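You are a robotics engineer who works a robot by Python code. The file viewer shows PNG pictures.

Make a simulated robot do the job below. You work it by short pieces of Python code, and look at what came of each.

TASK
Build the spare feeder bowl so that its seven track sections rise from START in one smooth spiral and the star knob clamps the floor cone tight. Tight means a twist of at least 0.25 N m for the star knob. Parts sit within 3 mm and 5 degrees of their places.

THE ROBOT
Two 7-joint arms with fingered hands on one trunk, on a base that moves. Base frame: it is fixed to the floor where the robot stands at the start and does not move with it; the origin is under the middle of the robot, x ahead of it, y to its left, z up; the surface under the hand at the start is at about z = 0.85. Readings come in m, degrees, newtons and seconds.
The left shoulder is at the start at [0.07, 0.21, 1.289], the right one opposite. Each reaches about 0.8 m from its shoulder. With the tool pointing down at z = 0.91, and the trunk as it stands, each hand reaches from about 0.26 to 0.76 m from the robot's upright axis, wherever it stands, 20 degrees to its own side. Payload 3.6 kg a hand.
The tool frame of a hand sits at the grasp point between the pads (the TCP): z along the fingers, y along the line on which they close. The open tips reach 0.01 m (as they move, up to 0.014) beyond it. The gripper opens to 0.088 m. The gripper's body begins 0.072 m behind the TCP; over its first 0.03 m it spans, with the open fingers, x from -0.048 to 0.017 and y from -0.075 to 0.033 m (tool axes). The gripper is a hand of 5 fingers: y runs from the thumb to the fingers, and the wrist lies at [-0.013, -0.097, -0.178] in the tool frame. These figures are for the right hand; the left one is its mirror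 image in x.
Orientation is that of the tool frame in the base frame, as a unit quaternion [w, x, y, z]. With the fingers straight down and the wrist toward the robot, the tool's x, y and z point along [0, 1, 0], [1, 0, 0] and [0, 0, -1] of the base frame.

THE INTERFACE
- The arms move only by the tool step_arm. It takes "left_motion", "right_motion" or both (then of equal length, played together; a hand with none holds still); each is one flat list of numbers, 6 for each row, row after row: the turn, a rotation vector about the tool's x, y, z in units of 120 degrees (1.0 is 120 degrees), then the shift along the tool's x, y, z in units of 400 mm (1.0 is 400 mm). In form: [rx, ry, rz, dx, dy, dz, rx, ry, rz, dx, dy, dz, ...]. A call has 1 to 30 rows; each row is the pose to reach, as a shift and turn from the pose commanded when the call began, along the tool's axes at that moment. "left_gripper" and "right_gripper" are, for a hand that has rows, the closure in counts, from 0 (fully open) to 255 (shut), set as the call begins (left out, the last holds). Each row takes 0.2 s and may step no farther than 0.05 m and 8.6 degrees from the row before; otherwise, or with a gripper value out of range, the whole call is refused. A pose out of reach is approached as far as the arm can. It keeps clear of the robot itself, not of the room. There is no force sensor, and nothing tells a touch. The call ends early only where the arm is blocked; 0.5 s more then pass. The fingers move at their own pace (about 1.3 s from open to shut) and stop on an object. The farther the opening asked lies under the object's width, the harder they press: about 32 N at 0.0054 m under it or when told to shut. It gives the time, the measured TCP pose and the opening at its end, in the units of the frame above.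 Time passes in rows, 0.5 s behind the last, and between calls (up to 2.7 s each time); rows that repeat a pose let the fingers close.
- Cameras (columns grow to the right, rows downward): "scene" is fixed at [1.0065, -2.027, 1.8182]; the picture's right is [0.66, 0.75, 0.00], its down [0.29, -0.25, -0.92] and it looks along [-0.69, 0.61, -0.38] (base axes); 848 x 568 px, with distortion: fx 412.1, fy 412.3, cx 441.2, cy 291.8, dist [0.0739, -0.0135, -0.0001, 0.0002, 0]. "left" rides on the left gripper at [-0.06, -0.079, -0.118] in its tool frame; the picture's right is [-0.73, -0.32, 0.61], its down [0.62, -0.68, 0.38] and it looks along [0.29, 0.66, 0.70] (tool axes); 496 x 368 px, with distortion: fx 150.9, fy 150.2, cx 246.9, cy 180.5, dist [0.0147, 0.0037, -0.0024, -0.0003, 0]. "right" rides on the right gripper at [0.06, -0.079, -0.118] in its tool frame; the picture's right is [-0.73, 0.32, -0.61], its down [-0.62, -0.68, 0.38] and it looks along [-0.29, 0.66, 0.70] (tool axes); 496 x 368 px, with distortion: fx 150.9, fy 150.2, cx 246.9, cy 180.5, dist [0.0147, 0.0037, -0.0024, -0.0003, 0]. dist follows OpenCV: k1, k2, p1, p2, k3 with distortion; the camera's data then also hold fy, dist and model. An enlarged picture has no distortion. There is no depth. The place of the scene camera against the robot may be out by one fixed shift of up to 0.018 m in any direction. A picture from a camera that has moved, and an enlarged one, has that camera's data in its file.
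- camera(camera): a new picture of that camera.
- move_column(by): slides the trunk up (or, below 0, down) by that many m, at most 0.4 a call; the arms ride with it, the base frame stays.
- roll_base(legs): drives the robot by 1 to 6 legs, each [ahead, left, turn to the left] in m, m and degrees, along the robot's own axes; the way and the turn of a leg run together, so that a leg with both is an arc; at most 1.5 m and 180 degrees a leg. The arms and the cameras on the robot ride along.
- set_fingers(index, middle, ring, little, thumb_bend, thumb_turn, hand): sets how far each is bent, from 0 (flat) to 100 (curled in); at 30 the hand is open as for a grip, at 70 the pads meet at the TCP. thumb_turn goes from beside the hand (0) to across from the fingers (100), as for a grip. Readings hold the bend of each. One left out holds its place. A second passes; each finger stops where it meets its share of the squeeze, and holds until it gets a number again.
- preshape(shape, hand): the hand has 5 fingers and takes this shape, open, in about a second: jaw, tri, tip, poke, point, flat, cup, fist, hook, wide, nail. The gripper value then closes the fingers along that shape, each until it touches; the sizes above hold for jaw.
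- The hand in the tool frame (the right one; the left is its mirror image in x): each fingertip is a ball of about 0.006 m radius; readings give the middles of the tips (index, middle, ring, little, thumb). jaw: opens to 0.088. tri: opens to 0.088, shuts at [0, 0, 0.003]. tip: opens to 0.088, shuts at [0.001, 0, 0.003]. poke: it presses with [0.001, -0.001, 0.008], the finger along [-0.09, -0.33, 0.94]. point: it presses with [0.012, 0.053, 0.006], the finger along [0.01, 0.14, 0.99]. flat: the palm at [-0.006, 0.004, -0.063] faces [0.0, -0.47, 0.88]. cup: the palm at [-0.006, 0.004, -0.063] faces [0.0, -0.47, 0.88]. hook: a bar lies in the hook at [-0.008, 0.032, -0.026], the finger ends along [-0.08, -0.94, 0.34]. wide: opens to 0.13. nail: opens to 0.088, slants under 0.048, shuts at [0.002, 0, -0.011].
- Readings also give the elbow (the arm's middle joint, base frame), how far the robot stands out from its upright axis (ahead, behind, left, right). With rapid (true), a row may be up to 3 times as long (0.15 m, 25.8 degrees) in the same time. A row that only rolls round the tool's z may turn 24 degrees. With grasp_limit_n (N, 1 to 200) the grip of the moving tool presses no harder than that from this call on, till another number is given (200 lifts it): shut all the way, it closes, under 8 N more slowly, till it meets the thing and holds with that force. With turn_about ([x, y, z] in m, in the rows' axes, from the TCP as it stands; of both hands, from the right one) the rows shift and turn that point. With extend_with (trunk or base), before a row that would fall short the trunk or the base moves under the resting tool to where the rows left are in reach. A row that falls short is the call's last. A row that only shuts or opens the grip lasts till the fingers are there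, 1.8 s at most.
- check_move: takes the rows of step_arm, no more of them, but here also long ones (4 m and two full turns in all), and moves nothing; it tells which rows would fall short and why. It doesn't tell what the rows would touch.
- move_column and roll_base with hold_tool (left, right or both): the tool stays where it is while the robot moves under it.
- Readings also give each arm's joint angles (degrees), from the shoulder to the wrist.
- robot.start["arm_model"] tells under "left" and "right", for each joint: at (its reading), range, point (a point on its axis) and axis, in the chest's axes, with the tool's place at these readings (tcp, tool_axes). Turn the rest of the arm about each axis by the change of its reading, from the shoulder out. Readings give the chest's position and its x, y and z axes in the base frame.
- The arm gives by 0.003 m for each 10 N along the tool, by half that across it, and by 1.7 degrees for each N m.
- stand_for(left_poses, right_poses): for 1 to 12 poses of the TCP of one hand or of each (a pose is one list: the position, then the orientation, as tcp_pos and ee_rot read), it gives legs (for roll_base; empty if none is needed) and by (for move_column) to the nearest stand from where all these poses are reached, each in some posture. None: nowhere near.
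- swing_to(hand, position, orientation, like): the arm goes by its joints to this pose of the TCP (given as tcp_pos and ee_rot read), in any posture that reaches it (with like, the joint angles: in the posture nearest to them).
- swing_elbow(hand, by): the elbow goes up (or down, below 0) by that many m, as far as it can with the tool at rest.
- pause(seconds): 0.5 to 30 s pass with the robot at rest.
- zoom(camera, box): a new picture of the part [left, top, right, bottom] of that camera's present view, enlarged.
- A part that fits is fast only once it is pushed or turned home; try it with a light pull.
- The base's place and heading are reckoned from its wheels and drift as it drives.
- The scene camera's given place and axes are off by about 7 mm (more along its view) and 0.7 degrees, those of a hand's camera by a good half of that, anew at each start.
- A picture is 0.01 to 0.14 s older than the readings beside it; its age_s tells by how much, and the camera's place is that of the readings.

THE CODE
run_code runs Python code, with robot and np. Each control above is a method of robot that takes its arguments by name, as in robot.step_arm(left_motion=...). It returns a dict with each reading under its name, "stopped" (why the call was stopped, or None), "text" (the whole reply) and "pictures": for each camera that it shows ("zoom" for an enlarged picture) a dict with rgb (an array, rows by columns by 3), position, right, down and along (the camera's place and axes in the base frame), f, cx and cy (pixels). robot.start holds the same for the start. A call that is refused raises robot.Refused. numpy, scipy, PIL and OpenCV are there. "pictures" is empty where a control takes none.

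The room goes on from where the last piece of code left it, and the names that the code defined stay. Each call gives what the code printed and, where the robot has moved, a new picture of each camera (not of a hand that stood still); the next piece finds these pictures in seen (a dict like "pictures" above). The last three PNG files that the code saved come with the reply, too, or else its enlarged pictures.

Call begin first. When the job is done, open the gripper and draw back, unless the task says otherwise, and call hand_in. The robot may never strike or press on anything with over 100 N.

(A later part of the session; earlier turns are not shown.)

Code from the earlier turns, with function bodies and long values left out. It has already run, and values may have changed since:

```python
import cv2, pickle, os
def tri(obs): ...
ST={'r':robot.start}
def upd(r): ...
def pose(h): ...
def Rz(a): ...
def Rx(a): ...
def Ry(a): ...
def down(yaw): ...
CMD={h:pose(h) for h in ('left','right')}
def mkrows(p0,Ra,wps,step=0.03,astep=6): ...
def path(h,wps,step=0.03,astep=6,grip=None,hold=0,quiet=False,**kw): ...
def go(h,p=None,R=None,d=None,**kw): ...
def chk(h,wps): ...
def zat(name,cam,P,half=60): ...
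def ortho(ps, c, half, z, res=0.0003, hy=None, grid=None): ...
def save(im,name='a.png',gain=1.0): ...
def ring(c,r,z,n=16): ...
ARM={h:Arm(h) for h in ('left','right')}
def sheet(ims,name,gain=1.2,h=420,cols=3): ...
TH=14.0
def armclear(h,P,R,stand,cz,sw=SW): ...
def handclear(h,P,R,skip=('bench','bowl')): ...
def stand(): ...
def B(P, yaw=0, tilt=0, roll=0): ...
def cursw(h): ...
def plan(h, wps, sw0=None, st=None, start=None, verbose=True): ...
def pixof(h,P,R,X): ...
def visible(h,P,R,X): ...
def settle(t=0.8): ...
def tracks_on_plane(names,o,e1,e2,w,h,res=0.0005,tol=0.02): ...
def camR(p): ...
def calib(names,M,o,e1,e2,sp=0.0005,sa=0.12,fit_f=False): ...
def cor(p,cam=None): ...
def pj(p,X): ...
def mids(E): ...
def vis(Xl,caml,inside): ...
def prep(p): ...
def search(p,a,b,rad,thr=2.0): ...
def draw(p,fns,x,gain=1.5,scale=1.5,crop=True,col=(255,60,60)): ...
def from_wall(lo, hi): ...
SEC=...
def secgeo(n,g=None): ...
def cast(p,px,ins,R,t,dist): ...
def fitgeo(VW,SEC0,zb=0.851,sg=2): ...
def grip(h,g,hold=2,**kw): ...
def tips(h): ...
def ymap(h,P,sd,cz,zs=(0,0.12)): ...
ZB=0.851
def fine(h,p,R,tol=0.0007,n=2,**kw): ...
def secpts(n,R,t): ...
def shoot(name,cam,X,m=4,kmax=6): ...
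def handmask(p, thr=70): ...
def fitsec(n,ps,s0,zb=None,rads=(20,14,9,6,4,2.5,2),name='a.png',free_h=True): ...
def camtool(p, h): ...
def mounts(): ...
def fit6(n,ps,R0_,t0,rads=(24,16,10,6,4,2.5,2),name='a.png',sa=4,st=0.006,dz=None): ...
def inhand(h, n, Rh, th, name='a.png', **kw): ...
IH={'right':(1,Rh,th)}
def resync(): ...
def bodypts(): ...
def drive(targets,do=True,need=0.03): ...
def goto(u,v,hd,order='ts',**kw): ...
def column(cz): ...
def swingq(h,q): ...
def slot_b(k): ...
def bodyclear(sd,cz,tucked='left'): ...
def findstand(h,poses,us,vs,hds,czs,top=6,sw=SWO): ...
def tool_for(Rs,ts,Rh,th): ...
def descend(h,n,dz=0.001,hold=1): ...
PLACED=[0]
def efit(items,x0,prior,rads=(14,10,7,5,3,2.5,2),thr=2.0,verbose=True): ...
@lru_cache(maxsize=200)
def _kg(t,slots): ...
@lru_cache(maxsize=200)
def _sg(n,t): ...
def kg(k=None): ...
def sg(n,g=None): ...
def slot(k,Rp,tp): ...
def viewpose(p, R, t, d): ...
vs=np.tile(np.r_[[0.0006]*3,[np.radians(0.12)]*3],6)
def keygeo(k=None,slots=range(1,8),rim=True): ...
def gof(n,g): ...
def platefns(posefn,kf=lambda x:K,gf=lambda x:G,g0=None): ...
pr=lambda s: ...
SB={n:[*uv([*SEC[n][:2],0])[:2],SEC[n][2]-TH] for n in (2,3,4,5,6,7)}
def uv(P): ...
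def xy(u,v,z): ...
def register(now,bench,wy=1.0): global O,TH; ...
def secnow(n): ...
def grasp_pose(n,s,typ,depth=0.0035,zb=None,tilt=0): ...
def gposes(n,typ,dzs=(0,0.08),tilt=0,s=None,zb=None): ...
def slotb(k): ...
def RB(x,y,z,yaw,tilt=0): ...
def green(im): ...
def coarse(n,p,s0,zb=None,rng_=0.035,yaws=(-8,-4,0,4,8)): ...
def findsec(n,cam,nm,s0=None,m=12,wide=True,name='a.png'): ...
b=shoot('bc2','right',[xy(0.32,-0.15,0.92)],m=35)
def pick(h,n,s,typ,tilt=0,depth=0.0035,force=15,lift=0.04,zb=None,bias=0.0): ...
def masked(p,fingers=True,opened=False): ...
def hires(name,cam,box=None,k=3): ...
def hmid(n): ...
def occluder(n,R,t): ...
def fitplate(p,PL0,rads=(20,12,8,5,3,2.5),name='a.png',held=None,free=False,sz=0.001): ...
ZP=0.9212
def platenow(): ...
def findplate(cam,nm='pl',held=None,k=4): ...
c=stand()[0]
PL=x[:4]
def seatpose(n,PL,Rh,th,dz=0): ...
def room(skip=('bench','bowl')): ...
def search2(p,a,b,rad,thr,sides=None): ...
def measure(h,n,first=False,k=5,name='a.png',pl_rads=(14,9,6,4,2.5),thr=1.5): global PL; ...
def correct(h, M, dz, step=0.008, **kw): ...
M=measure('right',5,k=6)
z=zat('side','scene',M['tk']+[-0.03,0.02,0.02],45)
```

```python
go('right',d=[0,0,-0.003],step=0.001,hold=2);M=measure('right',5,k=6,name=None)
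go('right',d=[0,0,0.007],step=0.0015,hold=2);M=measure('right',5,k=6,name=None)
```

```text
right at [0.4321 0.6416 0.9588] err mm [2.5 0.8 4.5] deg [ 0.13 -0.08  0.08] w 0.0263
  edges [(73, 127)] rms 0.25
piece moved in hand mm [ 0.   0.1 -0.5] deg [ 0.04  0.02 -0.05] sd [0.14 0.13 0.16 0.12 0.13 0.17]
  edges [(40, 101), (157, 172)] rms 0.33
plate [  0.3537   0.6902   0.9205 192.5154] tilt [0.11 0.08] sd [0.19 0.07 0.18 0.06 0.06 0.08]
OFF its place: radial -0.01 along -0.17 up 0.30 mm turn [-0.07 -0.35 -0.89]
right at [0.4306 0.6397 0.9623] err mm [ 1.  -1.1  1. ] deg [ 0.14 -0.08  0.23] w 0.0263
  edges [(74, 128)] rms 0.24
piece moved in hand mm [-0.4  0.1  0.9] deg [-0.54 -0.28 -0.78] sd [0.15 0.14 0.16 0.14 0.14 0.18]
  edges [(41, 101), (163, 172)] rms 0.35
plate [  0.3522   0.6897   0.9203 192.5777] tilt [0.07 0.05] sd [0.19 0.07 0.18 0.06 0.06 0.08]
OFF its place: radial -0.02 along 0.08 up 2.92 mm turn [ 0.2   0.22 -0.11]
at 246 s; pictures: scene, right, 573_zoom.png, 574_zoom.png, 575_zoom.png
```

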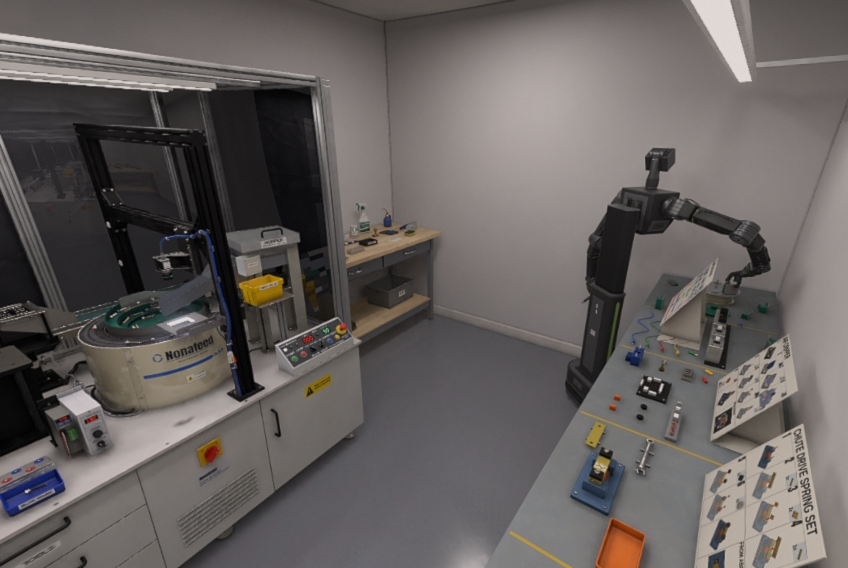

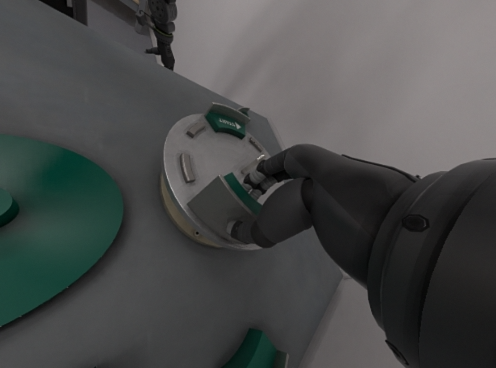

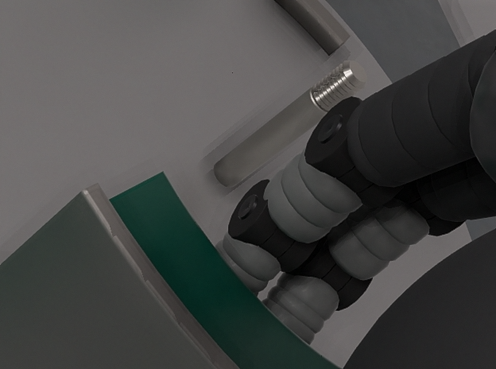

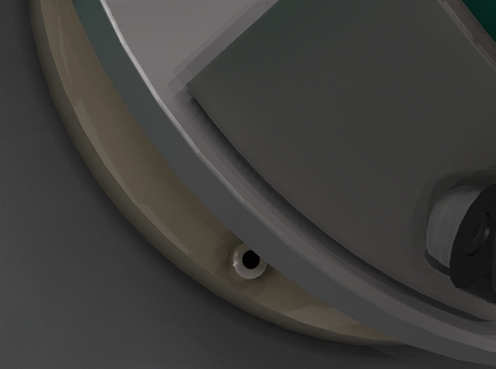

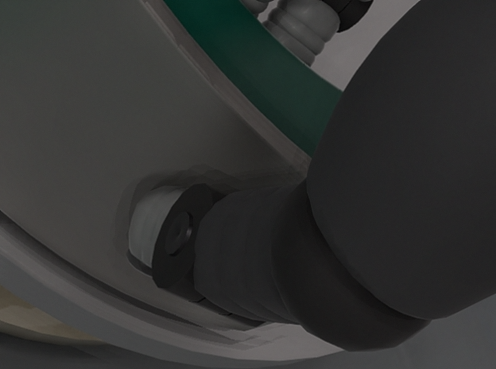

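```python
def release(h,g=120,up=0.07):
    r=grip(h,g,hold=4);go(h,d=[0,0,up],step=0.01)
def check(h,ns,k=5,name='a.png'):
    # measure placed sections against the plate
    global PL
    settle(0.7);P,R=pose(h);X=np.r_[ring(PL,0.118,ZP,36),ring(PL,0.11,ZP+0.075,36)];v=visible(h,P,R,X)
    p=shoot('ck',h,X[v],m=5,kmax=k);q=masked(p,True,True)
    def occ_all(skip):
        os_=[occluder(n,*slot(n,Rz(PL[3]),PL[:3])) for n in PLACED if n!=skip]
        return lambda X,c: np.any([o(X,c) for o in os_],0)
    pf=lambda x:(Rx(x[4])@Ry(x[5])@Rz(x[3]),x[:3]);f=platefns(pf)
    its=[(q,f[0])]+[(dict(q,occ=occ_all(n)) if len(PLACED)>1 else q,fn) for n,fn in zip(PLACED,f[1:]) if n==0]
    xp,_=efit(its,np.r_[PL,0,0],lambda x:np.r_[(x[2]-ZP)/0.001,x[4:6]/0.15],rads=(16,10,6,4,2.5));PL=xp[:4].copy();Rp,tp=pf(xp);print('plate',xp)
    im=draw(q,[a for _,a in its],xp,1.35,1.0,False,(255,255,0))
    for n in ns:
        Rk,tk=slot(n,Rp,tp);fn=lambda x:(*sg(n),Rk@cv2.Rodrigues(x[3:6])[0],tk+Rk@x[:3])
        x,sd=efit([(dict(q,occ=occ_all(n)),fn)],np.zeros(6),lambda x:np.r_[x[:3]/0.003,x[3:]/np.radians(3)],rads=(10,6,4,2.5,2),thr=1.5)
        print('section',n,'radial %.2f along %.2f up %.2f mm'%tuple(x[:3]*1e3),'turn',np.round(np.degrees(x[3:]),2),'sd',np.round(np.r_[sd[:3]*1e3,np.degrees(sd[3:])],2))
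        im=draw(dict(q,rgb=im),fn,x,1.0,1.0,False)
    save(im,name)
go('right',d=[0,0,-0.0042],step=0.0015,hold=2);release('right');PLACED.append(5);IH['right']=None
check('right',[5]);print(room())
```

```text
right at [0.4317 0.6414 0.9593] err mm [2.1 0.6 2.2] deg [ 0.18 -0.17 -0.03] w 0.0267
right at [0.4306 0.6405 1.0278] err mm [ 1.  -0.3  0.7] deg [ 0.13 -0.07 -0.02] w 0.0471
  edges [(46, 109), (166, 172)] rms 0.31
plate [  0.3515   0.6889   0.9202 192.5984   0.0473   0.0001]
  edges [(86, 132)] rms 0.16
section 5 radial 0.80 along 0.17 up 0.28 mm turn [-0.23 -0.21 -0.12] sd [0.17 0.21 0.31 0.26 0.09 0.19]
[('board', 0.09, [0.56, 0.28, 1.32]), ('back', 0.104, [0.65, 0.46, 1.19])]
at 252 s; pictures: scene, right, a.png
```

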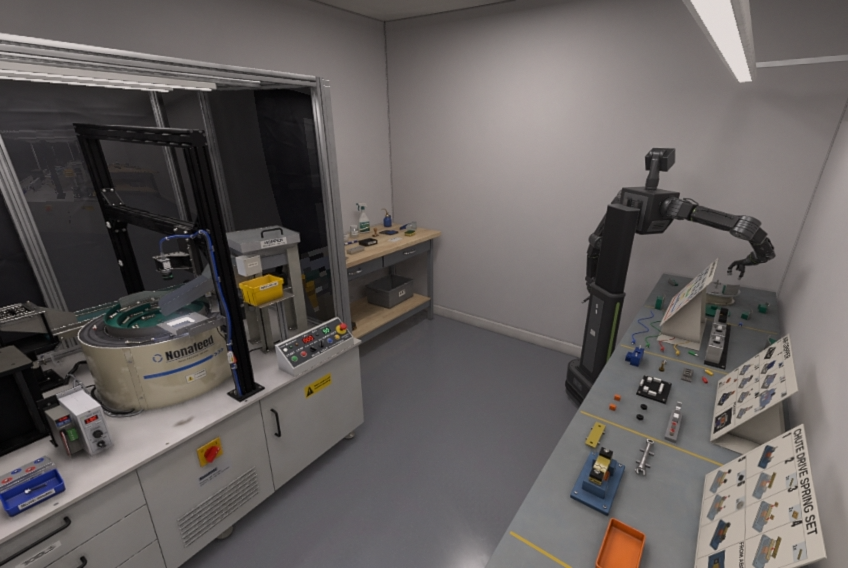

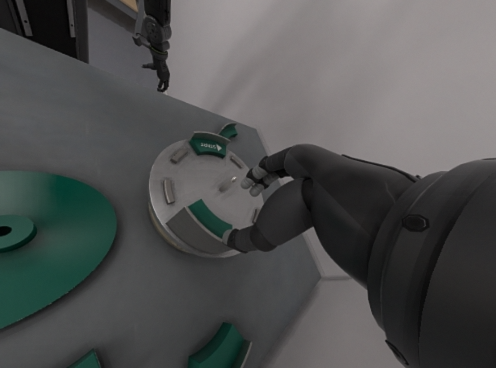

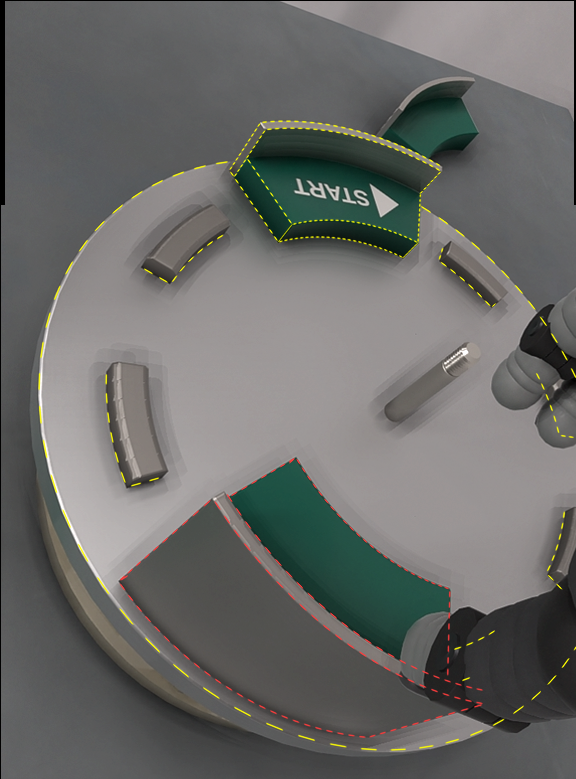

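```python
CC=xy(0.516,0.385,0.855);KC=xy(0.37,0.325,0.87)
w=[B([0.55,0.54,1.10],120,-5),B([0.50,0.55,1.10],95,0)];plan('right',w);path('right',w);settle();print(room())
a=shoot('cnA','right',np.r_[ring(CC,0.088,0.855)],kmax=5);print(visible('right',*pose('right'),[KC]))
w=[B([0.42,0.52,1.12],75,10)];plan('right',w);path('right',w);settle();print(room())
b=shoot('cnB','right',np.r_[ring(CC,0.088,0.855)],kmax=5);c=shoot('knB','right',ring(KC,0.03,0.87),kmax=6)
save(a,'a.png',1.4);save(b,'b.png',1.4);save(c,'c.png',1.8)
```

```text
rows 7 unreach [] sw 69..78 end 78 min margin 16 arm clear 0.096 self 0.220 hand (0.12, 0, 'back')
right at [0.3694 0.6387 1.1003] err mm [1.  0.3 0.3] deg [-0.06 -0.36 -0.09] w 0.0471
[('board', 0.091, [0.51, 0.29, 1.34]), ('support', 0.164, [0.51, 0.29, 1.34])]
[False]
rows 3 unreach [[0.42, 0.52, 1.12]] sw 78..78 end 78 min margin 1 arm clear 0.100 self 0.151 hand (0.163, 0, 'board')
!! short [ 0.0227  0.0136 -0.0051] [3.0016 0.3606 6.0673] clock: 256.0
left_tcp_pos: [-0.3356, 0.5759, 0.6217]
left_ee_rot: [-0.135, 0.26, 0.937, -0.19]
left_grip_width: 0.0875
left_shape: jaw
left_bend: [30.0, 30.0, 30.0, 30.0, 30.0, 97.0]
left_fingertips: [[-0.0056, 0.0493, 0.0016], [0.0089, 0.0501, 0.0025], [0.0229, 0.0503, 0.0007], [0.0367, 0.0477, -0.0171], [0.0005, -0.051, 0.0009]]
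left_joint angles: [-27.7, 10.0, -0.2, 39.2, 10.2, 0.4, -10.2]
left_elbow: [-0.301, 0.5076, 1.1094]
right_tcp_pos: [0.3203, 0.6042, 1.1149]
right_ee_rot: [0.0, -0.04, 0.997, -0.061]
right_grip_width: 0.0471
right_shape: tri
right_bend: [49.0, 48.0, 95.0, 96.0, 48.0, 
Traceback (most recent call last):
  File "code67", line 5, in <module>
    w=[B([0.42,0.52,1.12],75,10)];plan('right',w);path('right',w);settle();print(room())
                                                  ~~~~^^^^^^^^^^^
  File "code3", line 44, in path
    print('!! short',e,ea,r['text'][:600]); CMD[h]=(p,R); raise RuntimeError('move short')
                                                          ^^^^^^^^^^^^^^^^^^^^^^^^^^^^^^^^
RuntimeError: move short
at 256 s; pictures: scene, right, 593_zoom.png, 594_zoom.png, 595_zoom.png
```

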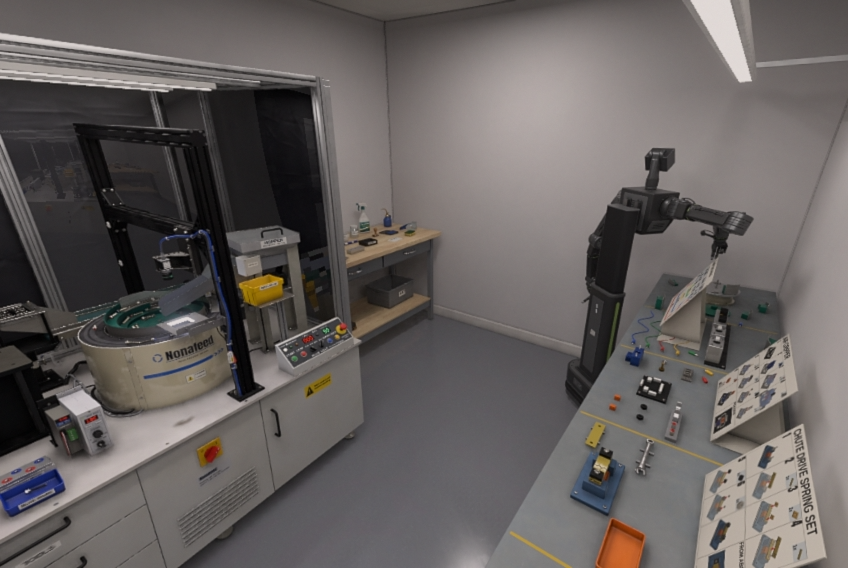

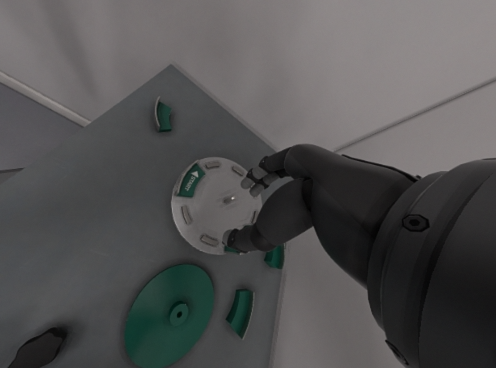

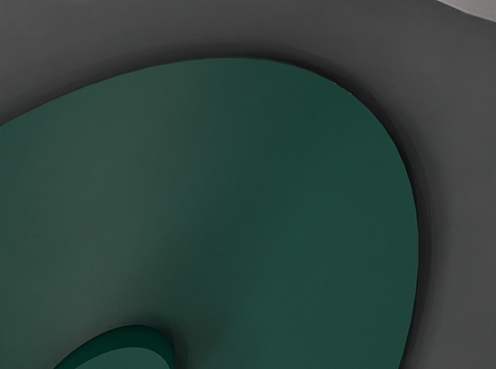

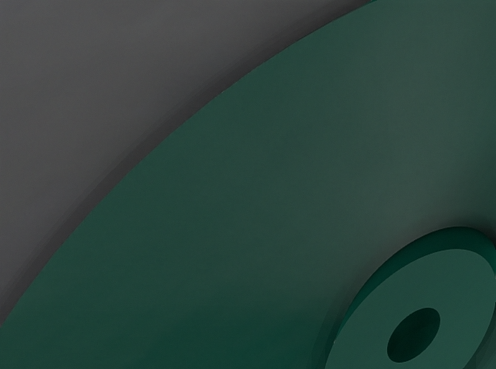

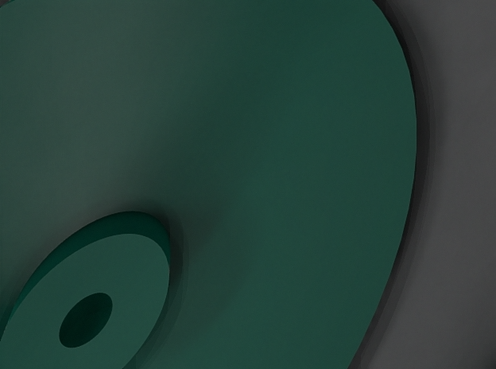

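```python
def safe(h,wps,ca=0.03,ch=0.02,extra=[],**kw):
    o=plan(h,wps+extra);assert all(a[1] is not None for a in o),'unreachable'
    t=chk(h,wps+extra);assert t.startswith('every row'),t
    assert min(a[3] for a in o)>ca and min(a[5][0] for a in o)>ch,'too close'
    r=path(h,wps,**kw);print('   sw',cursw(h),room());return r
settle();b=shoot('cnB','right',np.r_[ring(CC,0.088,0.855)],kmax=5)
CN=dict(r=0.0765,h=0.005,hr=0.016,hb=0.014,ht=0.026,hole=0.0045)
def conegeo(c=None):
    c=c or CN;a=np.linspace(0,2*np.pi,61);a2=np.linspace(0,2*np.pi,25);cir=lambda r,z,a:np.c_[r*np.cos(a),r*np.sin(a),z+0*a]
    E={'rt':cir(c['r'],c['h'],a),'rb':cir(c['r'],0,a),'ht':cir(c['hr'],c['ht'],a2),'hb':cir(c['hr'],c['hb'],a2),'hole':cir(c['hole'],c['ht'],a2[::2])}
    def inside(X,e=0.0002):
        r=np.hypot(X[...,0],X[...,1]);z=X[...,2];top=np.where(r<c['hr']-e,c['ht'],c['h']+(c['hb']-c['h'])*(c['r']-r)/(c['r']-c['hr']))
        return (r<c['r']-e)&(r>c['hole']+e)&(z>e)&(z<top-e)
    inside.cls=lambda X,Xp:np.ones(len(X),int)
    return E,inside
sheet([ortho(cor('cnA'),CC,0.095,0.856,0.0003,grid=0.02),ortho(b,CC,0.095,0.856,0.0003,grid=0.02)],'a.png',1.5)
save(b,'b.png',1.5)
```

```text
a.png cell 633 633
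at 257 s; pictures: scene, a.png, b.png
```

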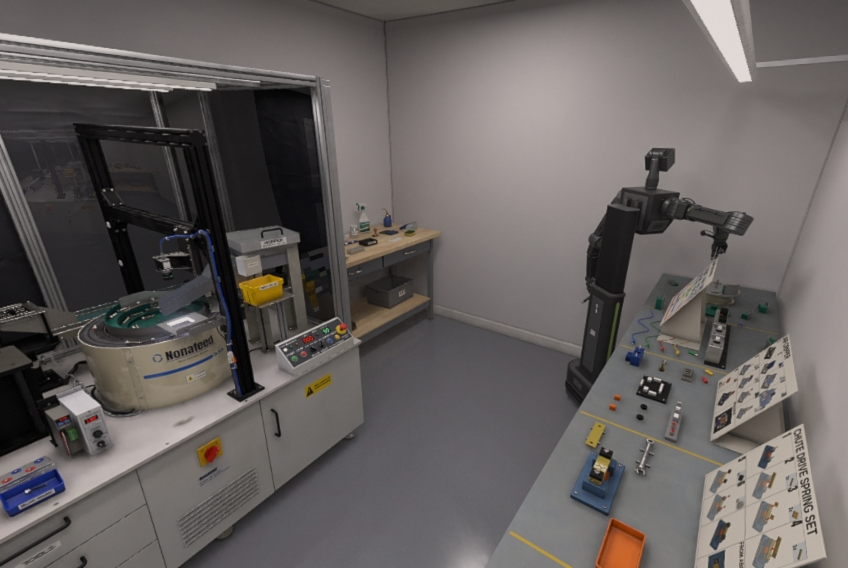

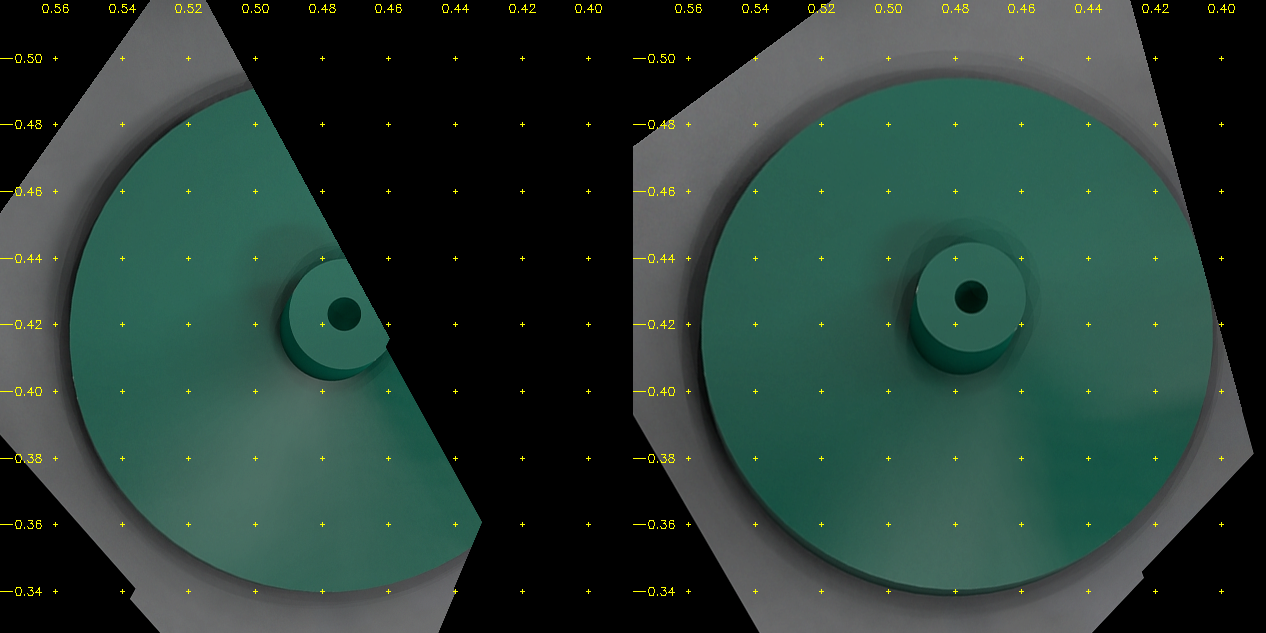

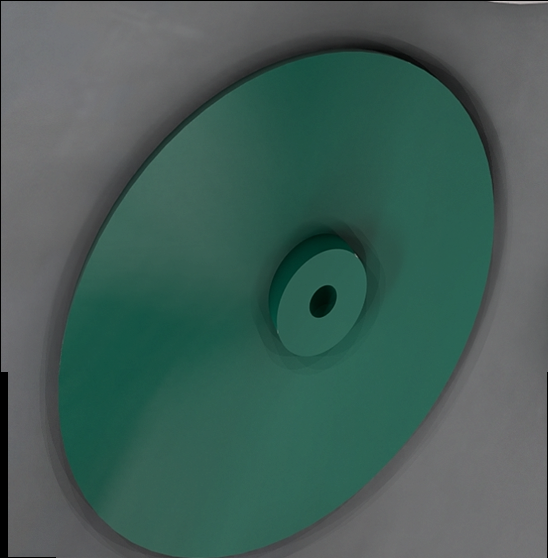

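```python
ck=['r','h','hr','hb','ht','hole'];ps=[cor('cnA'),cor('cnB')]
Xh,e=tri([(ps[0],*pj(ps[0],np.array([0.423,0.4733,0.856]))),(ps[1],322,301)]);print(Xh,e)
CN.update(r=0.0755,h=0.011,hr=0.015,hb=0.021,ht=0.036,hole=0.0045)
def cfn(j): return lambda x:(*conegeo(dict(zip(ck,x[2:8]))),*viewpose(ps[j],np.eye(3),np.array([x[0],x[1],ZB-0.0005]),x[8+6*j:14+6*j]))
f=[cfn(0),cfn(1)];x0=np.r_[0.4145,0.4805,[CN[k] for k in ck],np.zeros(12)]
x,sd=efit(list(zip(ps,f)),x0,lambda x:np.r_[(x[2:8]-x0[2:8])/np.array([.002,.005,.002,.005,.005,.001]),x[8:]/vs[:12]],rads=(12,8,6,4,3,2.5))
print(x[:2],uv([*x[:2],0]),dict(zip(ck,np.round(x[2:8]*1e3,2).tolist())),np.round(sd[2:8]*1e3,2))
sheet([draw(p,fn,x,1.5,1.0) for p,fn in zip(ps,f)],'a.png',1)
```

```text
[0.4162 0.4793 0.8846] [0.0003687163345993618, 0.00036871633459948115]
  edges [(86, 122), (125, 129)] rms 0.31
[0.4163 0.4797] [0.5095 0.3845 0.    ] {'r': 76.49, 'h': 8.77, 'hr': 15.26, 'hb': 17.3, 'ht': 35.19, 'hole': 4.69} [0.16 0.66 0.09 0.77 0.57 0.11]
a.png cell 779 541
at 257 s; pictures: a.png
```

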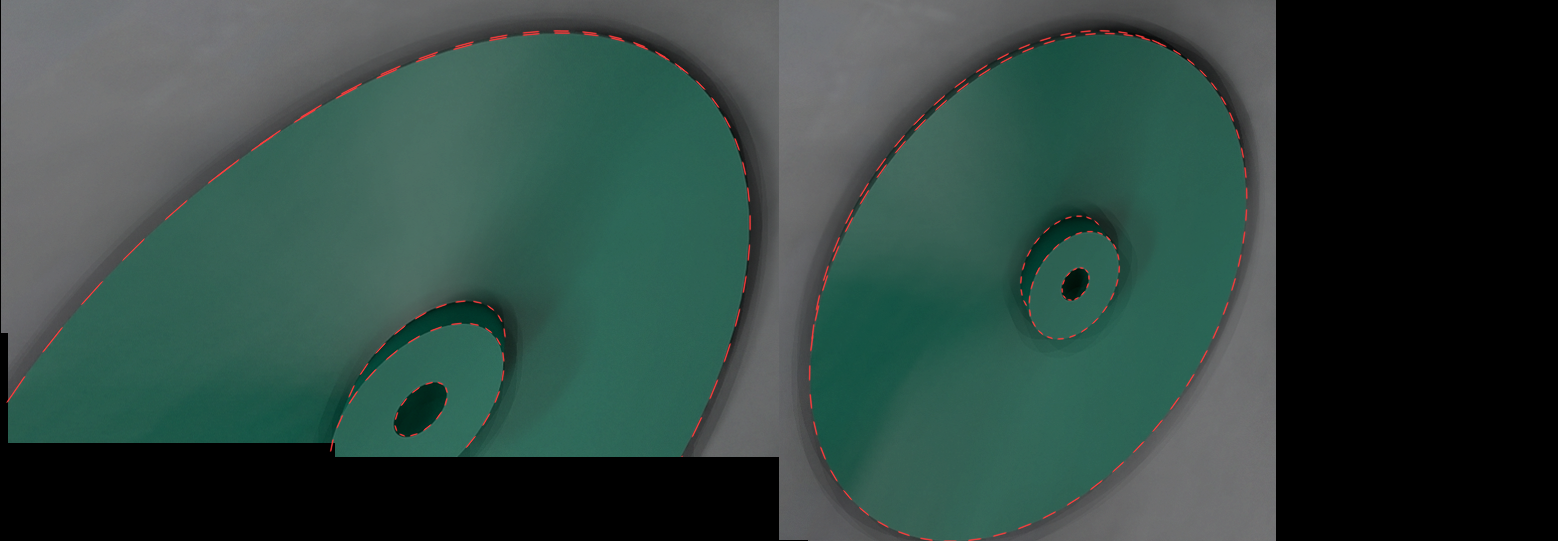

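```python
CN.update(r=0.0762,h=0.007,hr=0.0152,hb=0.017,ht=0.035,hole=0.0046);CB=[0.5095,0.3845]
for sd in [(0.08,-0.05,50),(0.08,-0.15,50),(0.09,0.0,50),(0.09,0.1,45),(0.10,-0.05,58)]:
    print(sd,'body',round(bodyclear(sd,1.40),3))
    for P,R in gposes(6,'TO',(0,0.1,0.25,0.39),-4):
        s=armclear('right',P,R,sd,1.40,np.radians(np.arange(30,100,10.)))
        print('   z %.2f'%P[2],None if s is None else ' '.join('%d:%d/%.0f'%(a,b,c*1e3) for a,b,c in zip(np.round(s['sw']),s['m'],s['c'])))
```

```text
(0.08, -0.05, 50) body 0.061
   z 0.90 30:-3/73 40:8/73 50:22/70 60:31/60 70:29/46 80:28/31 90:26/16
   z 1.00 30:-8/105 40:-9/104 50:3/102 60:21/97 70:21/88 80:18/73 90:15/55
   z 1.15 30:11/125 40:19/125 50:26/125 60:20/125 70:14/125 80:8/125 90:3/125
   z 1.29 30:2/125 40:10/125 50:18/125 60:17/125 70:9/125 80:1/125 90:-5/125
(0.08, -0.15, 50) body 0.061
   z 0.90 30:-3/64 40:6/64 50:18/61 60:30/55 70:28/48 80:26/39 90:24/30
   z 1.00 30:-12/101 40:-2/102 50:8/102 60:21/99 70:19/94 80:15/83 90:12/70
   z 1.15 30:2/125 40:9/125 50:7/125 60:6/125 70:10/125 80:4/125 90:0/125
   z 1.29 30:-1/125 40:5/125 50:12/125 60:11/125 70:4/125 80:-3/125 90:-9/125
(0.09, 0.0, 50) body 0.051
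   z 0.90 30:-2/73 40:11/73 50:28/73 60:32/60 70:30/43 80:29/24 90:28/5
   z 1.00 30:-3/107 40:-6/105 50:-1/102 60:23/95 70:23/84 80:20/66 90:17/45
   z 1.15 30:15/125 40:23/125 50:26/125 60:22/125 70:16/125 80:11/125 90:5/123
   z 1.29 30:2/125 40:10/125 50:18/125 60:20/125 70:12/125 80:4/125 90:-2/125
(0.09, 0.1, 45) body 0.058
   z 0.90 30:0/73 40:18/65 50:40/53 60:39/34 70:39/14 80:38/-12 90:37/-38
   z 1.00 30:3/101 40:1/97 50:-7/89 60:34/78 70:31/62 80:29/40 90:26/12
   z 1.15 30:19/125 40:25/125 50:25/125 60:25/125 70:25/125 80:19/125 90:14/103
   z 1.29 30:2/125 40:10/125 50:17/125 60:24/125 70:21/125 80:13/125 90:5/125
(0.1, -0.05, 58) body 0.029
   z 0.90 30:-1/73 40:13/73 50:29/73 60:28/73 70:26/58 80:25/41 90:24/26
   z 1.00 30:0/111 40:-2/110 50:-6/108 60:22/104 70:19/96 80:16/80 90:13/61
   z 1.15 30:17/125 40:23/125 50:23/125 60:18/125 70:12/125 80:7/125 90:1/125
   z 1.29 30:2/125 40:9/125 50:17/125 60:17/125 70:9/125 80:1/125 90:-6/125
at 257 s; pictures: none, as the robot has not moved
```

```python
column(1.40)
c=stand()[0];drive([(-0.2,c[1],c[2]),(-0.2,-0.10,c[2])])
safe('right',[RB(0.44,-0.30,1.22,0,-4),RB(0.46,-0.42,1.29,-48,-4)])
print(uv(pose('right')[0]))
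```

```text
chest z 1.4003
legs [[-0.164, 0.182, 0.0], [-0.399, -0.36, 0.0]] least room (0.089, 'bowl', [0.45, 0.52, 1.1], [0.04, 0.44, 48.0])
stand [-0.201 -0.104 48.598] 1.4
rows 12 unreach [] sw 54..81 end 54 min margin 1 arm clear 0.236 self 0.158 hand (0.104, 8, 'board')
Traceback (most recent call last):
  File "code71", line 4, in <module>
    safe('right',[RB(0.44,-0.30,1.22,0,-4),RB(0.46,-0.42,1.29,-48,-4)])
    ~~~~^^^^^^^^^^^^^^^^^^^^^^^^^^^^^^^^^^^^^^^^^^^^^^^^^^^^^^^^^^^^^^^
  File "code68", line 4, in safe
    t=chk(h,wps+extra);assert t.startswith('every row'),t
                              ~~~~~~~~~~~~^^^^^^^^^^^^^
AssertionError: right hand would fall short: row 2 (row 2: joint 3, 6 at its end (1 is at the shoulder); short by 0.031 m and 11.0 degrees; another posture of the arm reaches the last pose; with extend_with the robot looks for a place from which the rows are in reach)
right fingertips at the last pose, as now bent (base frame): [[0.452, 0.062, 1.289], [0.456, 0.049, 1.288], [0.422, 0.026, 1.337], [0.423, 0.017, 1.342], [0.396, 0.041, 1.285]]
at 264 s; pictures: scene, right, left
```

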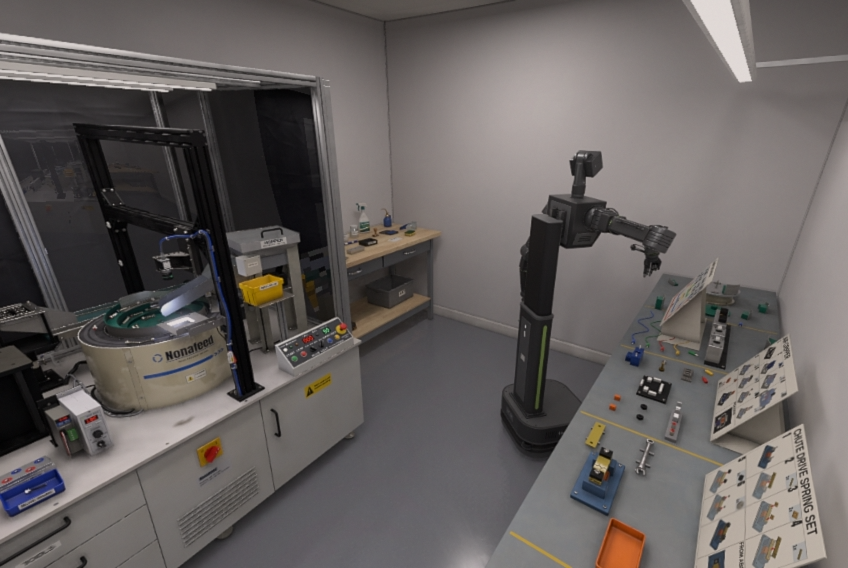

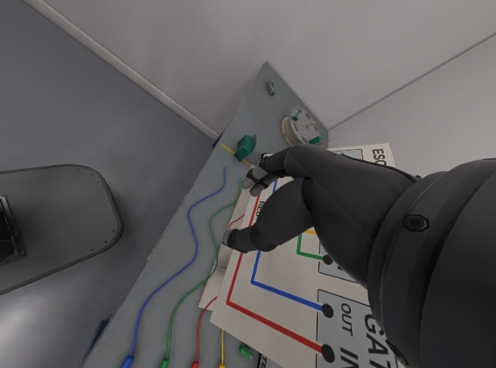

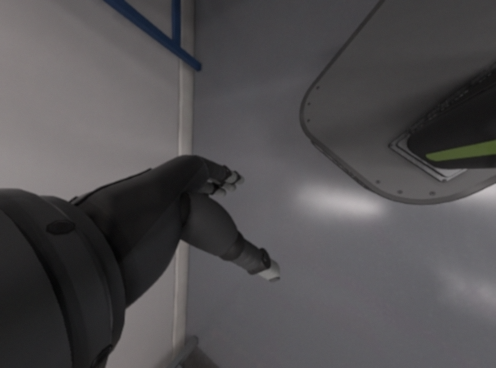

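```python
for tl in (-15,-25):
    w=[RB(0.46,-0.30,1.22,0,tl),RB(0.47,-0.41,1.28,-40,tl)];plan('right',w);print(chk('right',w)[:200])
st=((0.08,-0.10,49),1.40)
w2=[B([0.69,0.01,1.28],8,-25),B([0.70,0.01,1.15],2,-15),B([0.72,0.013,1.02],0,-6),B([0.742,0.013,0.90],0,-4)]
o=plan('right',w2[1:],sw0=65,st=st,start=w2[0])
for a in o: print(np.round(a[0],3),[round(float(b),3) for b in a[1:5]],a[5])
```

```text
rows 11 unreach [] sw 57..81 end 57 min margin 1 arm clear 0.235 self 0.158 hand (0.106, 8, 'board')
right hand would fall short: row 2 (row 2: joint 3, 6 at its end (1 is at the shoulder); short by 0.006 m and 2.0 degrees; another posture of the arm reaches the last pose; with extend_with the robot 
rows 11 unreach [] sw 57..81 end 57 min margin 0 arm clear 0.235 self 0.155 hand (0.114, 8, 'board')
right hand would fall short: row 2 (row 2: joint 6 at its end (1 is at the shoulder); short by 0.027 m and 9.0 degrees; another posture of the arm reaches the last pose; with extend_with the robot loo
rows 15 unreach [] sw 20..56 end 56 min margin -11 arm clear 0.065 self 0.204 hand (0.014, 7, 'back')
[0.692 0.01  1.254] [53.0, 6.202, 0.155, 0.204] (0.076, 8, 'back')
[0.694 0.01  1.228] [41.0, 11.838, 0.138, 0.206] (0.073, 8, 'back')
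[0.696 0.01  1.202] [41.0, 12.525, 0.122, 0.214] (0.07, 8, 'back')
[0.698 0.01  1.176] [41.0, 13.088, 0.107, 0.221] (0.066, 8, 'back')
[0.7  0.01 1.15] [41.0, 13.516, 0.093, 0.229] (0.063, 8, 'back')
[0.704 0.011 1.124] [41.0, 12.041, 0.083, 0.237] (0.058, 8, 'back')
[0.708 0.011 1.098] [35.0, 8.27, 0.077, 0.242] (0.053, 8, 'back')
[0.712 0.012 1.072] [29.0, 4.265, 0.075, 0.243] (0.048, 8, 'back')
[0.716 0.012 1.046] [26.0, -0.351, 0.077, 0.244] (0.043, 8, 'back')
[0.72  0.013 1.02 ] [23.0, -4.993, 0.083, 0.243] (0.037, 7, 'back')
[0.724 0.013 0.996] [20.0, -9.634, 0.084, 0.242] (0.033, 7, 'back')
[0.729 0.013 0.972] [32.0, -11.161, 0.085, 0.255] (0.028, 7, 'back')
[0.733 0.013 0.948] [44.0, 4.635, 0.083, 0.262] (0.023, 7, 'back')
[0.738 0.013 0.924] [56.0, 23.599, 0.073, 0.26] (0.019, 7, 'back')
[0.742 0.013 0.9  ] [56.0, 26.605, 0.065, 0.252] (0.014, 7, 'back')
at 264 s; pictures: scene
```

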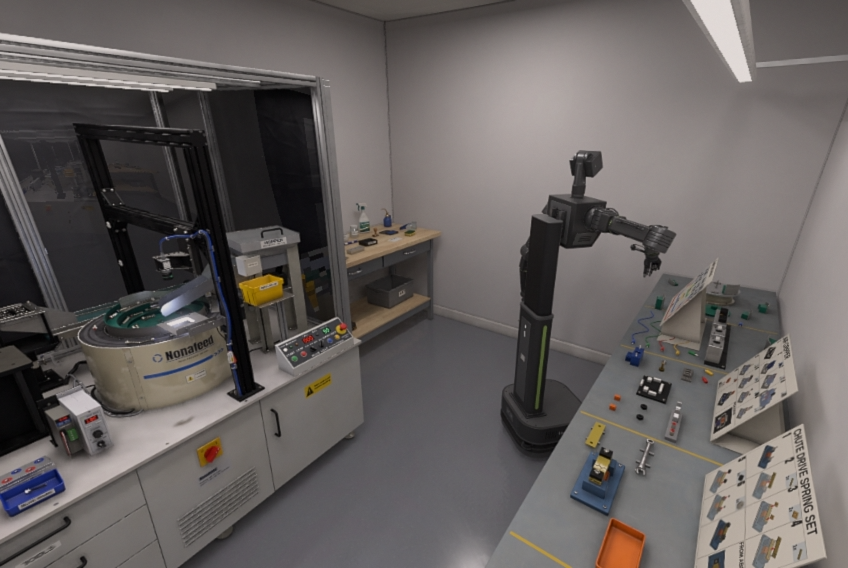

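```python
def table(h,wps,st,start,sws=np.arange(40,101,10.)):
    for p,R in mkrows(*start,wps,0.06,15):
        s=armclear(h,uv(p),Rz(-TH)@R,*st,np.radians(sws))
        if s is None: print(np.round(uv(p),2),'-');continue
        mj=np.minimum(s['q']-ARM[h].rng[:,0],ARM[h].rng[:,1]-s['q']).argmin(1)+1
        print(np.round(uv(p),2),' '.join('%d:%d(j%d)/%.0f'%(a,b,j,c*1e3) for a,b,j,c in zip(np.round(s['sw']),s['m'],mj,s['c'])),'q2 %.0f'%s['q'][len(sws)//2,1],handclear(h,uv(p),Rz(-TH)@R)[::2])
for st in [((0.08,-0.10,49),1.40),((0.08,-0.03,49),1.40)]:
    print(st);table('right',[B([0.66,-0.27,1.10],10,0),B([0.70,0.0,1.06],0,0),B([0.742,0.013,0.90],0,-3)],st,B([0.52,-0.30,1.10],15,0))
```

```text
((0.08, -0.1, 49), 1.4)
[ 0.57 -0.29  1.1 ] 40:5(j4)/148 50:5(j4)/148 60:5(j4)/148 70:2(j2)/148 80:-2(j2)/148 90:-6(j2)/148 100:-3(j1)/148 q2 145 (0.074, 'board')
[ 0.61 -0.28  1.1 ] 40:11(j4)/144 50:11(j4)/144 60:11(j4)/144 70:11(j4)/144 80:8(j2)/144 90:3(j2)/144 100:0(j2)/144 q2 135 (0.074, 'board')
[ 0.66 -0.27  1.1 ] 40:18(j4)/150 50:18(j4)/150 60:18(j4)/150 70:18(j4)/150 80:17(j2)/150 90:13(j2)/150 100:8(j2)/150 q2 126 (0.079, 'ag')
[ 0.67 -0.22  1.09] 40:17(j4)/111 50:17(j4)/111 60:17(j4)/111 70:17(j4)/111 80:17(j4)/111 90:17(j4)/111 100:14(j3)/111 q2 115 (0.079, 'board')
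[ 0.68 -0.16  1.08] 40:18(j4)/88 50:18(j4)/88 60:18(j4)/88 70:18(j4)/88 80:17(j3)/88 90:6(j1)/88 100:11(j6)/85 q2 104 (0.073, 'back')
[ 0.68 -0.11  1.08] 40:22(j4)/86 50:22(j4)/86 60:22(j4)/86 70:19(j6)/86 80:14(j6)/83 90:10(j6)/78 100:5(j6)/70 q2 93 (0.067, 'back')
[ 0.69 -0.05  1.07] 40:14(j1)/88 50:11(j1)/88 60:4(j1)/88 70:15(j6)/88 80:10(j6)/87 90:5(j6)/78 100:1(j6)/65 q2 79 (0.06, 'back')
[0.7  0.   1.06] 40:3(j1)/92 50:-1(j1)/92 60:6(j3)/92 70:12(j6)/92 80:7(j6)/92 90:3(j6)/83 100:0(j6)/66 q2 68 (0.053, 'back')
[0.71 0.   1.01] 40:-9(j3)/90 50:2(j3)/90 60:16(j3)/89 70:16(j6)/85 80:12(j6)/78 90:9(j6)/64 100:6(j6)/46 q2 64 (0.04, 'back')
[0.73 0.01 0.95] 40:-1(j3)/88 50:10(j3)/86 60:25(j6)/81 70:21(j6)/73 80:18(j6)/61 90:16(j6)/48 100:13(j6)/33 q2 58 (0.026, 'back')
[0.74 0.01 0.9 ] 40:6(j3)/74 50:18(j3)/70 60:31(j6)/63 70:28(j6)/52 80:26(j6)/41 90:24(j6)/29 100:22(j6)/18 q2 51 (0.013, 'back')
((0.08, -0.03, 49), 1.4)
[ 0.57 -0.29  1.1 ] 40:5(j2)/148 50:2(j2)/148 60:-2(j2)/148 70:-6(j2)/148 80:-10(j2)/148 90:-12(j1)/148 100:-4(j1)/148 q2 153 (0.074, 'board')
[ 0.61 -0.28  1.1 ] 40:13(j2)/144 50:10(j2)/144 60:7(j2)/144 70:3(j2)/144 80:0(j2)/144 90:-3(j2)/144 100:-2(j1)/144 q2 143 (0.074, 'board')
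[ 0.66 -0.27  1.1 ] 40:20(j2)/150 50:18(j2)/150 60:15(j2)/150 70:12(j2)/150 80:9(j2)/150 90:5(j2)/150 100:2(j2)/146 q2 134 (0.079, 'ag')
[ 0.67 -0.22  1.09] 40:21(j4)/111 50:21(j4)/111 60:21(j4)/111 70:20(j2)/111 80:17(j2)/111 90:12(j2)/111 100:8(j2)/107 q2 126 (0.079, 'board')
[ 0.68 -0.16  1.08] 40:20(j4)/88 50:20(j4)/88 60:20(j4)/88 70:20(j4)/88 80:20(j4)/87 90:18(j3)/82 100:14(j3)/78 q2 116 (0.073, 'back')
[ 0.68 -0.11  1.08] 40:21(j4)/86 50:21(j4)/86 60:21(j4)/86 70:21(j4)/82 80:15(j3)/78 90:6(j1)/68 100:12(j6)/58 q2 105 (0.067, 'back')
[ 0.69 -0.05  1.07] 40:24(j4)/88 50:24(j4)/88 60:24(j4)/88 70:20(j6)/87 80:15(j1)/80 90:11(j6)/65 100:7(j6)/50 q2 93 (0.06, 'back')
[0.7  0.   1.06] 40:14(j1)/92 50:11(j1)/92 60:3(j1)/92 70:16(j6)/92 80:11(j6)/87 90:7(j6)/71 100:3(j6)/49 q2 81 (0.053, 'back')
[0.71 0.   1.01] 40:-4(j1)/90 50:-4(j3)/89 60:15(j3)/86 70:19(j6)/79 80:16(j6)/67 90:12(j6)/47 100:10(j6)/27 q2 76 (0.04, 'back')
[0.73 0.01 0.95] 40:-3(j3)/88 50:11(j3)/84 60:27(j6)/77 70:24(j6)/65 80:21(j6)/49 90:19(j6)/30 100:17(j6)/12 q2 69 (0.026, 'back')
[0.74 0.01 0.9 ] 40:8(j3)/78 50:22(j3)/71 60:32(j6)/60 70:30(j6)/46 80:28(j6)/29 90:27(j6)/13 100:25(j6)/-2 q2 61 (0.013, 'back')
at 264 s; pictures: none, as the robot has not moved
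```

```python
st=((0.08,-0.10,49),1.40)
for z,u in ((1.29,0.70),(1.22,0.70),(1.15,0.70),(1.08,0.71),(1.01,0.72),(0.97,0.73)):
    for tl in (0,10):
        row=[]
        for yaw in (0,15,30,45,60,75):
            s=armclear('right',np.array([u,0.013,z]),down(yaw)@Rx(tl),*st,np.radians([60.,70,80]))
            row.append('   -    ' if s is None else '%d:%s/%d'%(yaw,','.join('%d'%a for a in s['m']),s['c'][1]*1e3))
        print(z,tl,'  '.join(row))
```

```text
1.29 0 0:10,2,-5/156  15:21,13,5/150  30:25,24,16/137  45:26,31,24/119  60:26,34,29/97  75:27,35,29/72
1.29 10 0:12,3,-4/124  15:19,11,3/119  30:24,18,10/109  45:24,23,15/96  60:25,26,18/81  75:25,25,18/64
1.22 0 0:13,5,-1/156  15:24,16,8/150  30:27,27,19/137  45:30,30,29/119  60:32,34,33/97  75:32,40,28/72
1.22 10 0:16,8,0/124  15:24,16,8/119  30:28,23,15/109  45:29,29,15/96  60:29,30,15/81  75:29,28,15/64
1.15 0 0:12,8,1/144  15:18,7,12/148  30:24,14,23/137  45:28,20,29/119  60:30,21,30/97  75:27,17,34/72
1.15 10 0:13,12,5/124  15:17,8,12/119  30:20,9,20/109  45:21,11,26/96  60:21,11,29/81  75:19,8,30/64
1.08 0 0:6,12,7/109  15:2,22,17/115  30:0,21,29/125  45:2,21,39/109  60:2,23,43/87  75:0,26,46/62
1.08 10 0:6,17,10/114  15:4,23,18/109  30:2,22,25/99  45:1,22,32/86  60:2,24,35/71  75:4,26,35/54
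1.01 0 0:17,17,13/93  15:16,28,24/95  30:17,39,35/101  45:18,44,46/99  60:20,47,52/77  75:24,49,51/52
1.01 10 0:17,22,17/104  15:17,30,24/99  30:17,38,32/89  45:18,39,38/76  60:19,41,41/61  75:21,42,41/44
0.97 0 0:23,22,18/84  15:24,32,29/85  30:26,44,40/89  45:29,51,50/89  60:31,54,56/67  75:34,51,53/42
0.97 10 0:24,26,22/94  15:24,34,29/89  30:25,42,36/79  45:27,46,42/66  60:28,48,45/51  75:30,49,43/34
at 264 s; pictures: none, as the robot has not moved
```

```python
safe('right',[RB(0.46,-0.30,1.22,5,0),RB(0.48,-0.36,1.28,-14,0)])
c=stand()[0];drive([(0.04,-0.10,c[2])]);print(room(),uv(pose('right')[0]))
x=findsec(6,'right','f6a');register(x[:3],SB[6],0.5);print(room())
```

```text
rows 9 unreach [] sw 75..81 end 75 min margin 2 arm clear 0.232 self 0.163 hand (0.099, 8, 'board')
right at [0.3828 0.0948 1.2808] err mm [0.2 0.6 0.8] deg [-0.09  0.4   0.06] w 0.0471
   sw (np.float64(96.00000000000001), np.float64(3.3770216545492246)) [('board', 0.052, [0.39, 0.02, 1.26]), ('support', 0.088, [0.39, 0.02, 1.26])]
legs [[0.162, -0.177, 0.0]] least room (0.015, 'board', [0.47, 0.02, 1.26], [-0.12, -0.1, 48.6])
Traceback (most recent call last):
  File "code75", line 3, in <module>
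    c=stand()[0];drive([(0.04,-0.10,c[2])]);print(room(),uv(pose('right')[0]))
                 ~~~~~^^^^^^^^^^^^^^^^^^^^^
  File "code36", line 32, in drive
    assert worst[0]>need
           ^^^^^^^^^^^^^
AssertionError
at 267 s; pictures: scene, right
```

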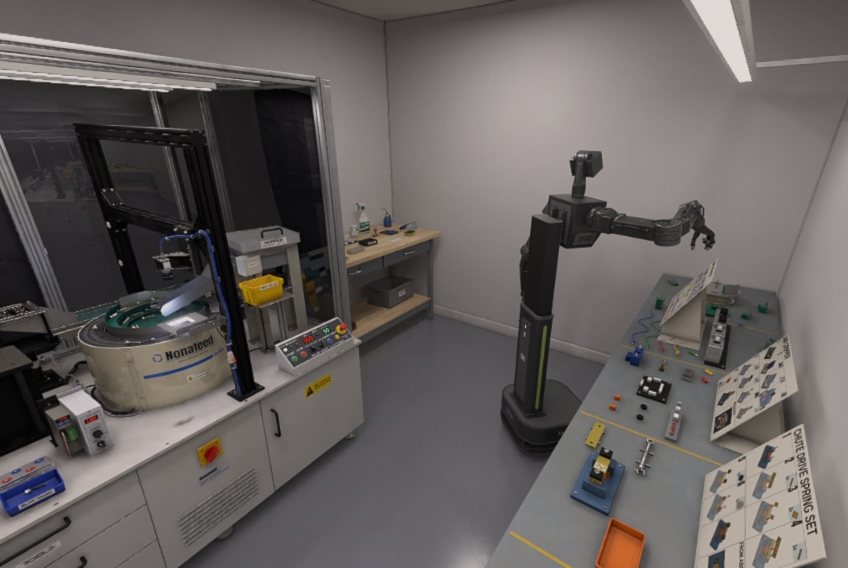

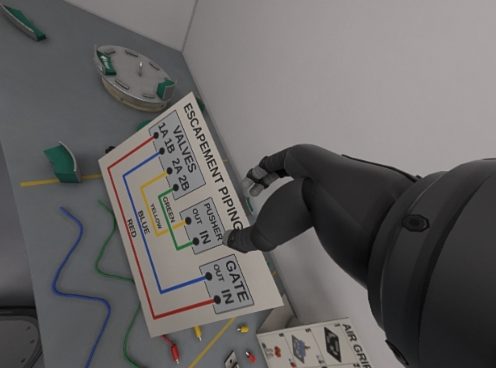

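```python
def elbow(h,by):
    r=upd(robot.swing_elbow(hand=h,by=float(by)));settle(0.6);print('elbow',ST['r'][h+'_elbow'],cursw(h),ST['r'][h+'_joint angles'],'tcp err',np.round((pose(h)[0]-CMD[h][0])*1e3,1))
elbow('right',0.07)
safe('right',[(CMD['right'][0]+[0,0,0.03],CMD['right'][1])])
c=stand()[0];drive([(0.04,-0.10,c[2])]);print(room(),uv(pose('right')[0]))
x=findsec(6,'right','f6a');register(x[:3],SB[6],0.5);print(room())
```

```text
elbow [0.3475, -0.2795, 1.4703] (np.float64(81.0), np.float64(15.921467129411397)) [150.1, 75.6, -145.6, 120.1, 71.9, -65.2, 59.0] tcp err [0.  0.5 0.7]
rows 1 unreach [] sw 72..72 end 72 min margin 22 arm clear 0.289 self 0.241 hand (0.149, 8, 'board')
right at [0.3819 0.0951 1.3108] err mm [-0.7  0.9  0.8] deg [-0.05  0.51  0.17] w 0.0471
   sw (np.float64(84.0), np.float64(11.578046844834446)) [('board', 0.074, [0.39, 0.02, 1.29]), ('support', 0.117, [0.39, 0.02, 1.29])]
legs [[0.164, -0.177, 0.0]] least room (0.044, 'board', [0.47, 0.02, 1.29], [-0.12, -0.1, 48.6])
stand [ 0.034 -0.098 48.398] 1.4
[('back', 0.116, [0.64, 0.03, 1.34]), ('board', 0.124, [0.62, 0.02, 1.29])] [0.6232 0.0235 1.3103]
  edges [(131, 132)] rms 0.24
sec 6 [   0.7175    0.164  -166.8214] uv [0.7287 0.0072] yaw_b -180.3 z 0.8510 dh 0.8 mm sd [0.25 0.1  0.17 0.64 0.48]
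a.png cell 217 261
map: O [-0.0033 -0.0162  0.    ] TH 13.04 stand [ 0.049 -0.098 48.86 ]
[('back', 0.101, [0.66, 0.03, 1.34]), ('board', 0.136, [0.64, 0.03, 1.29])]
at 273 s; pictures: scene, right, left, a.png
```

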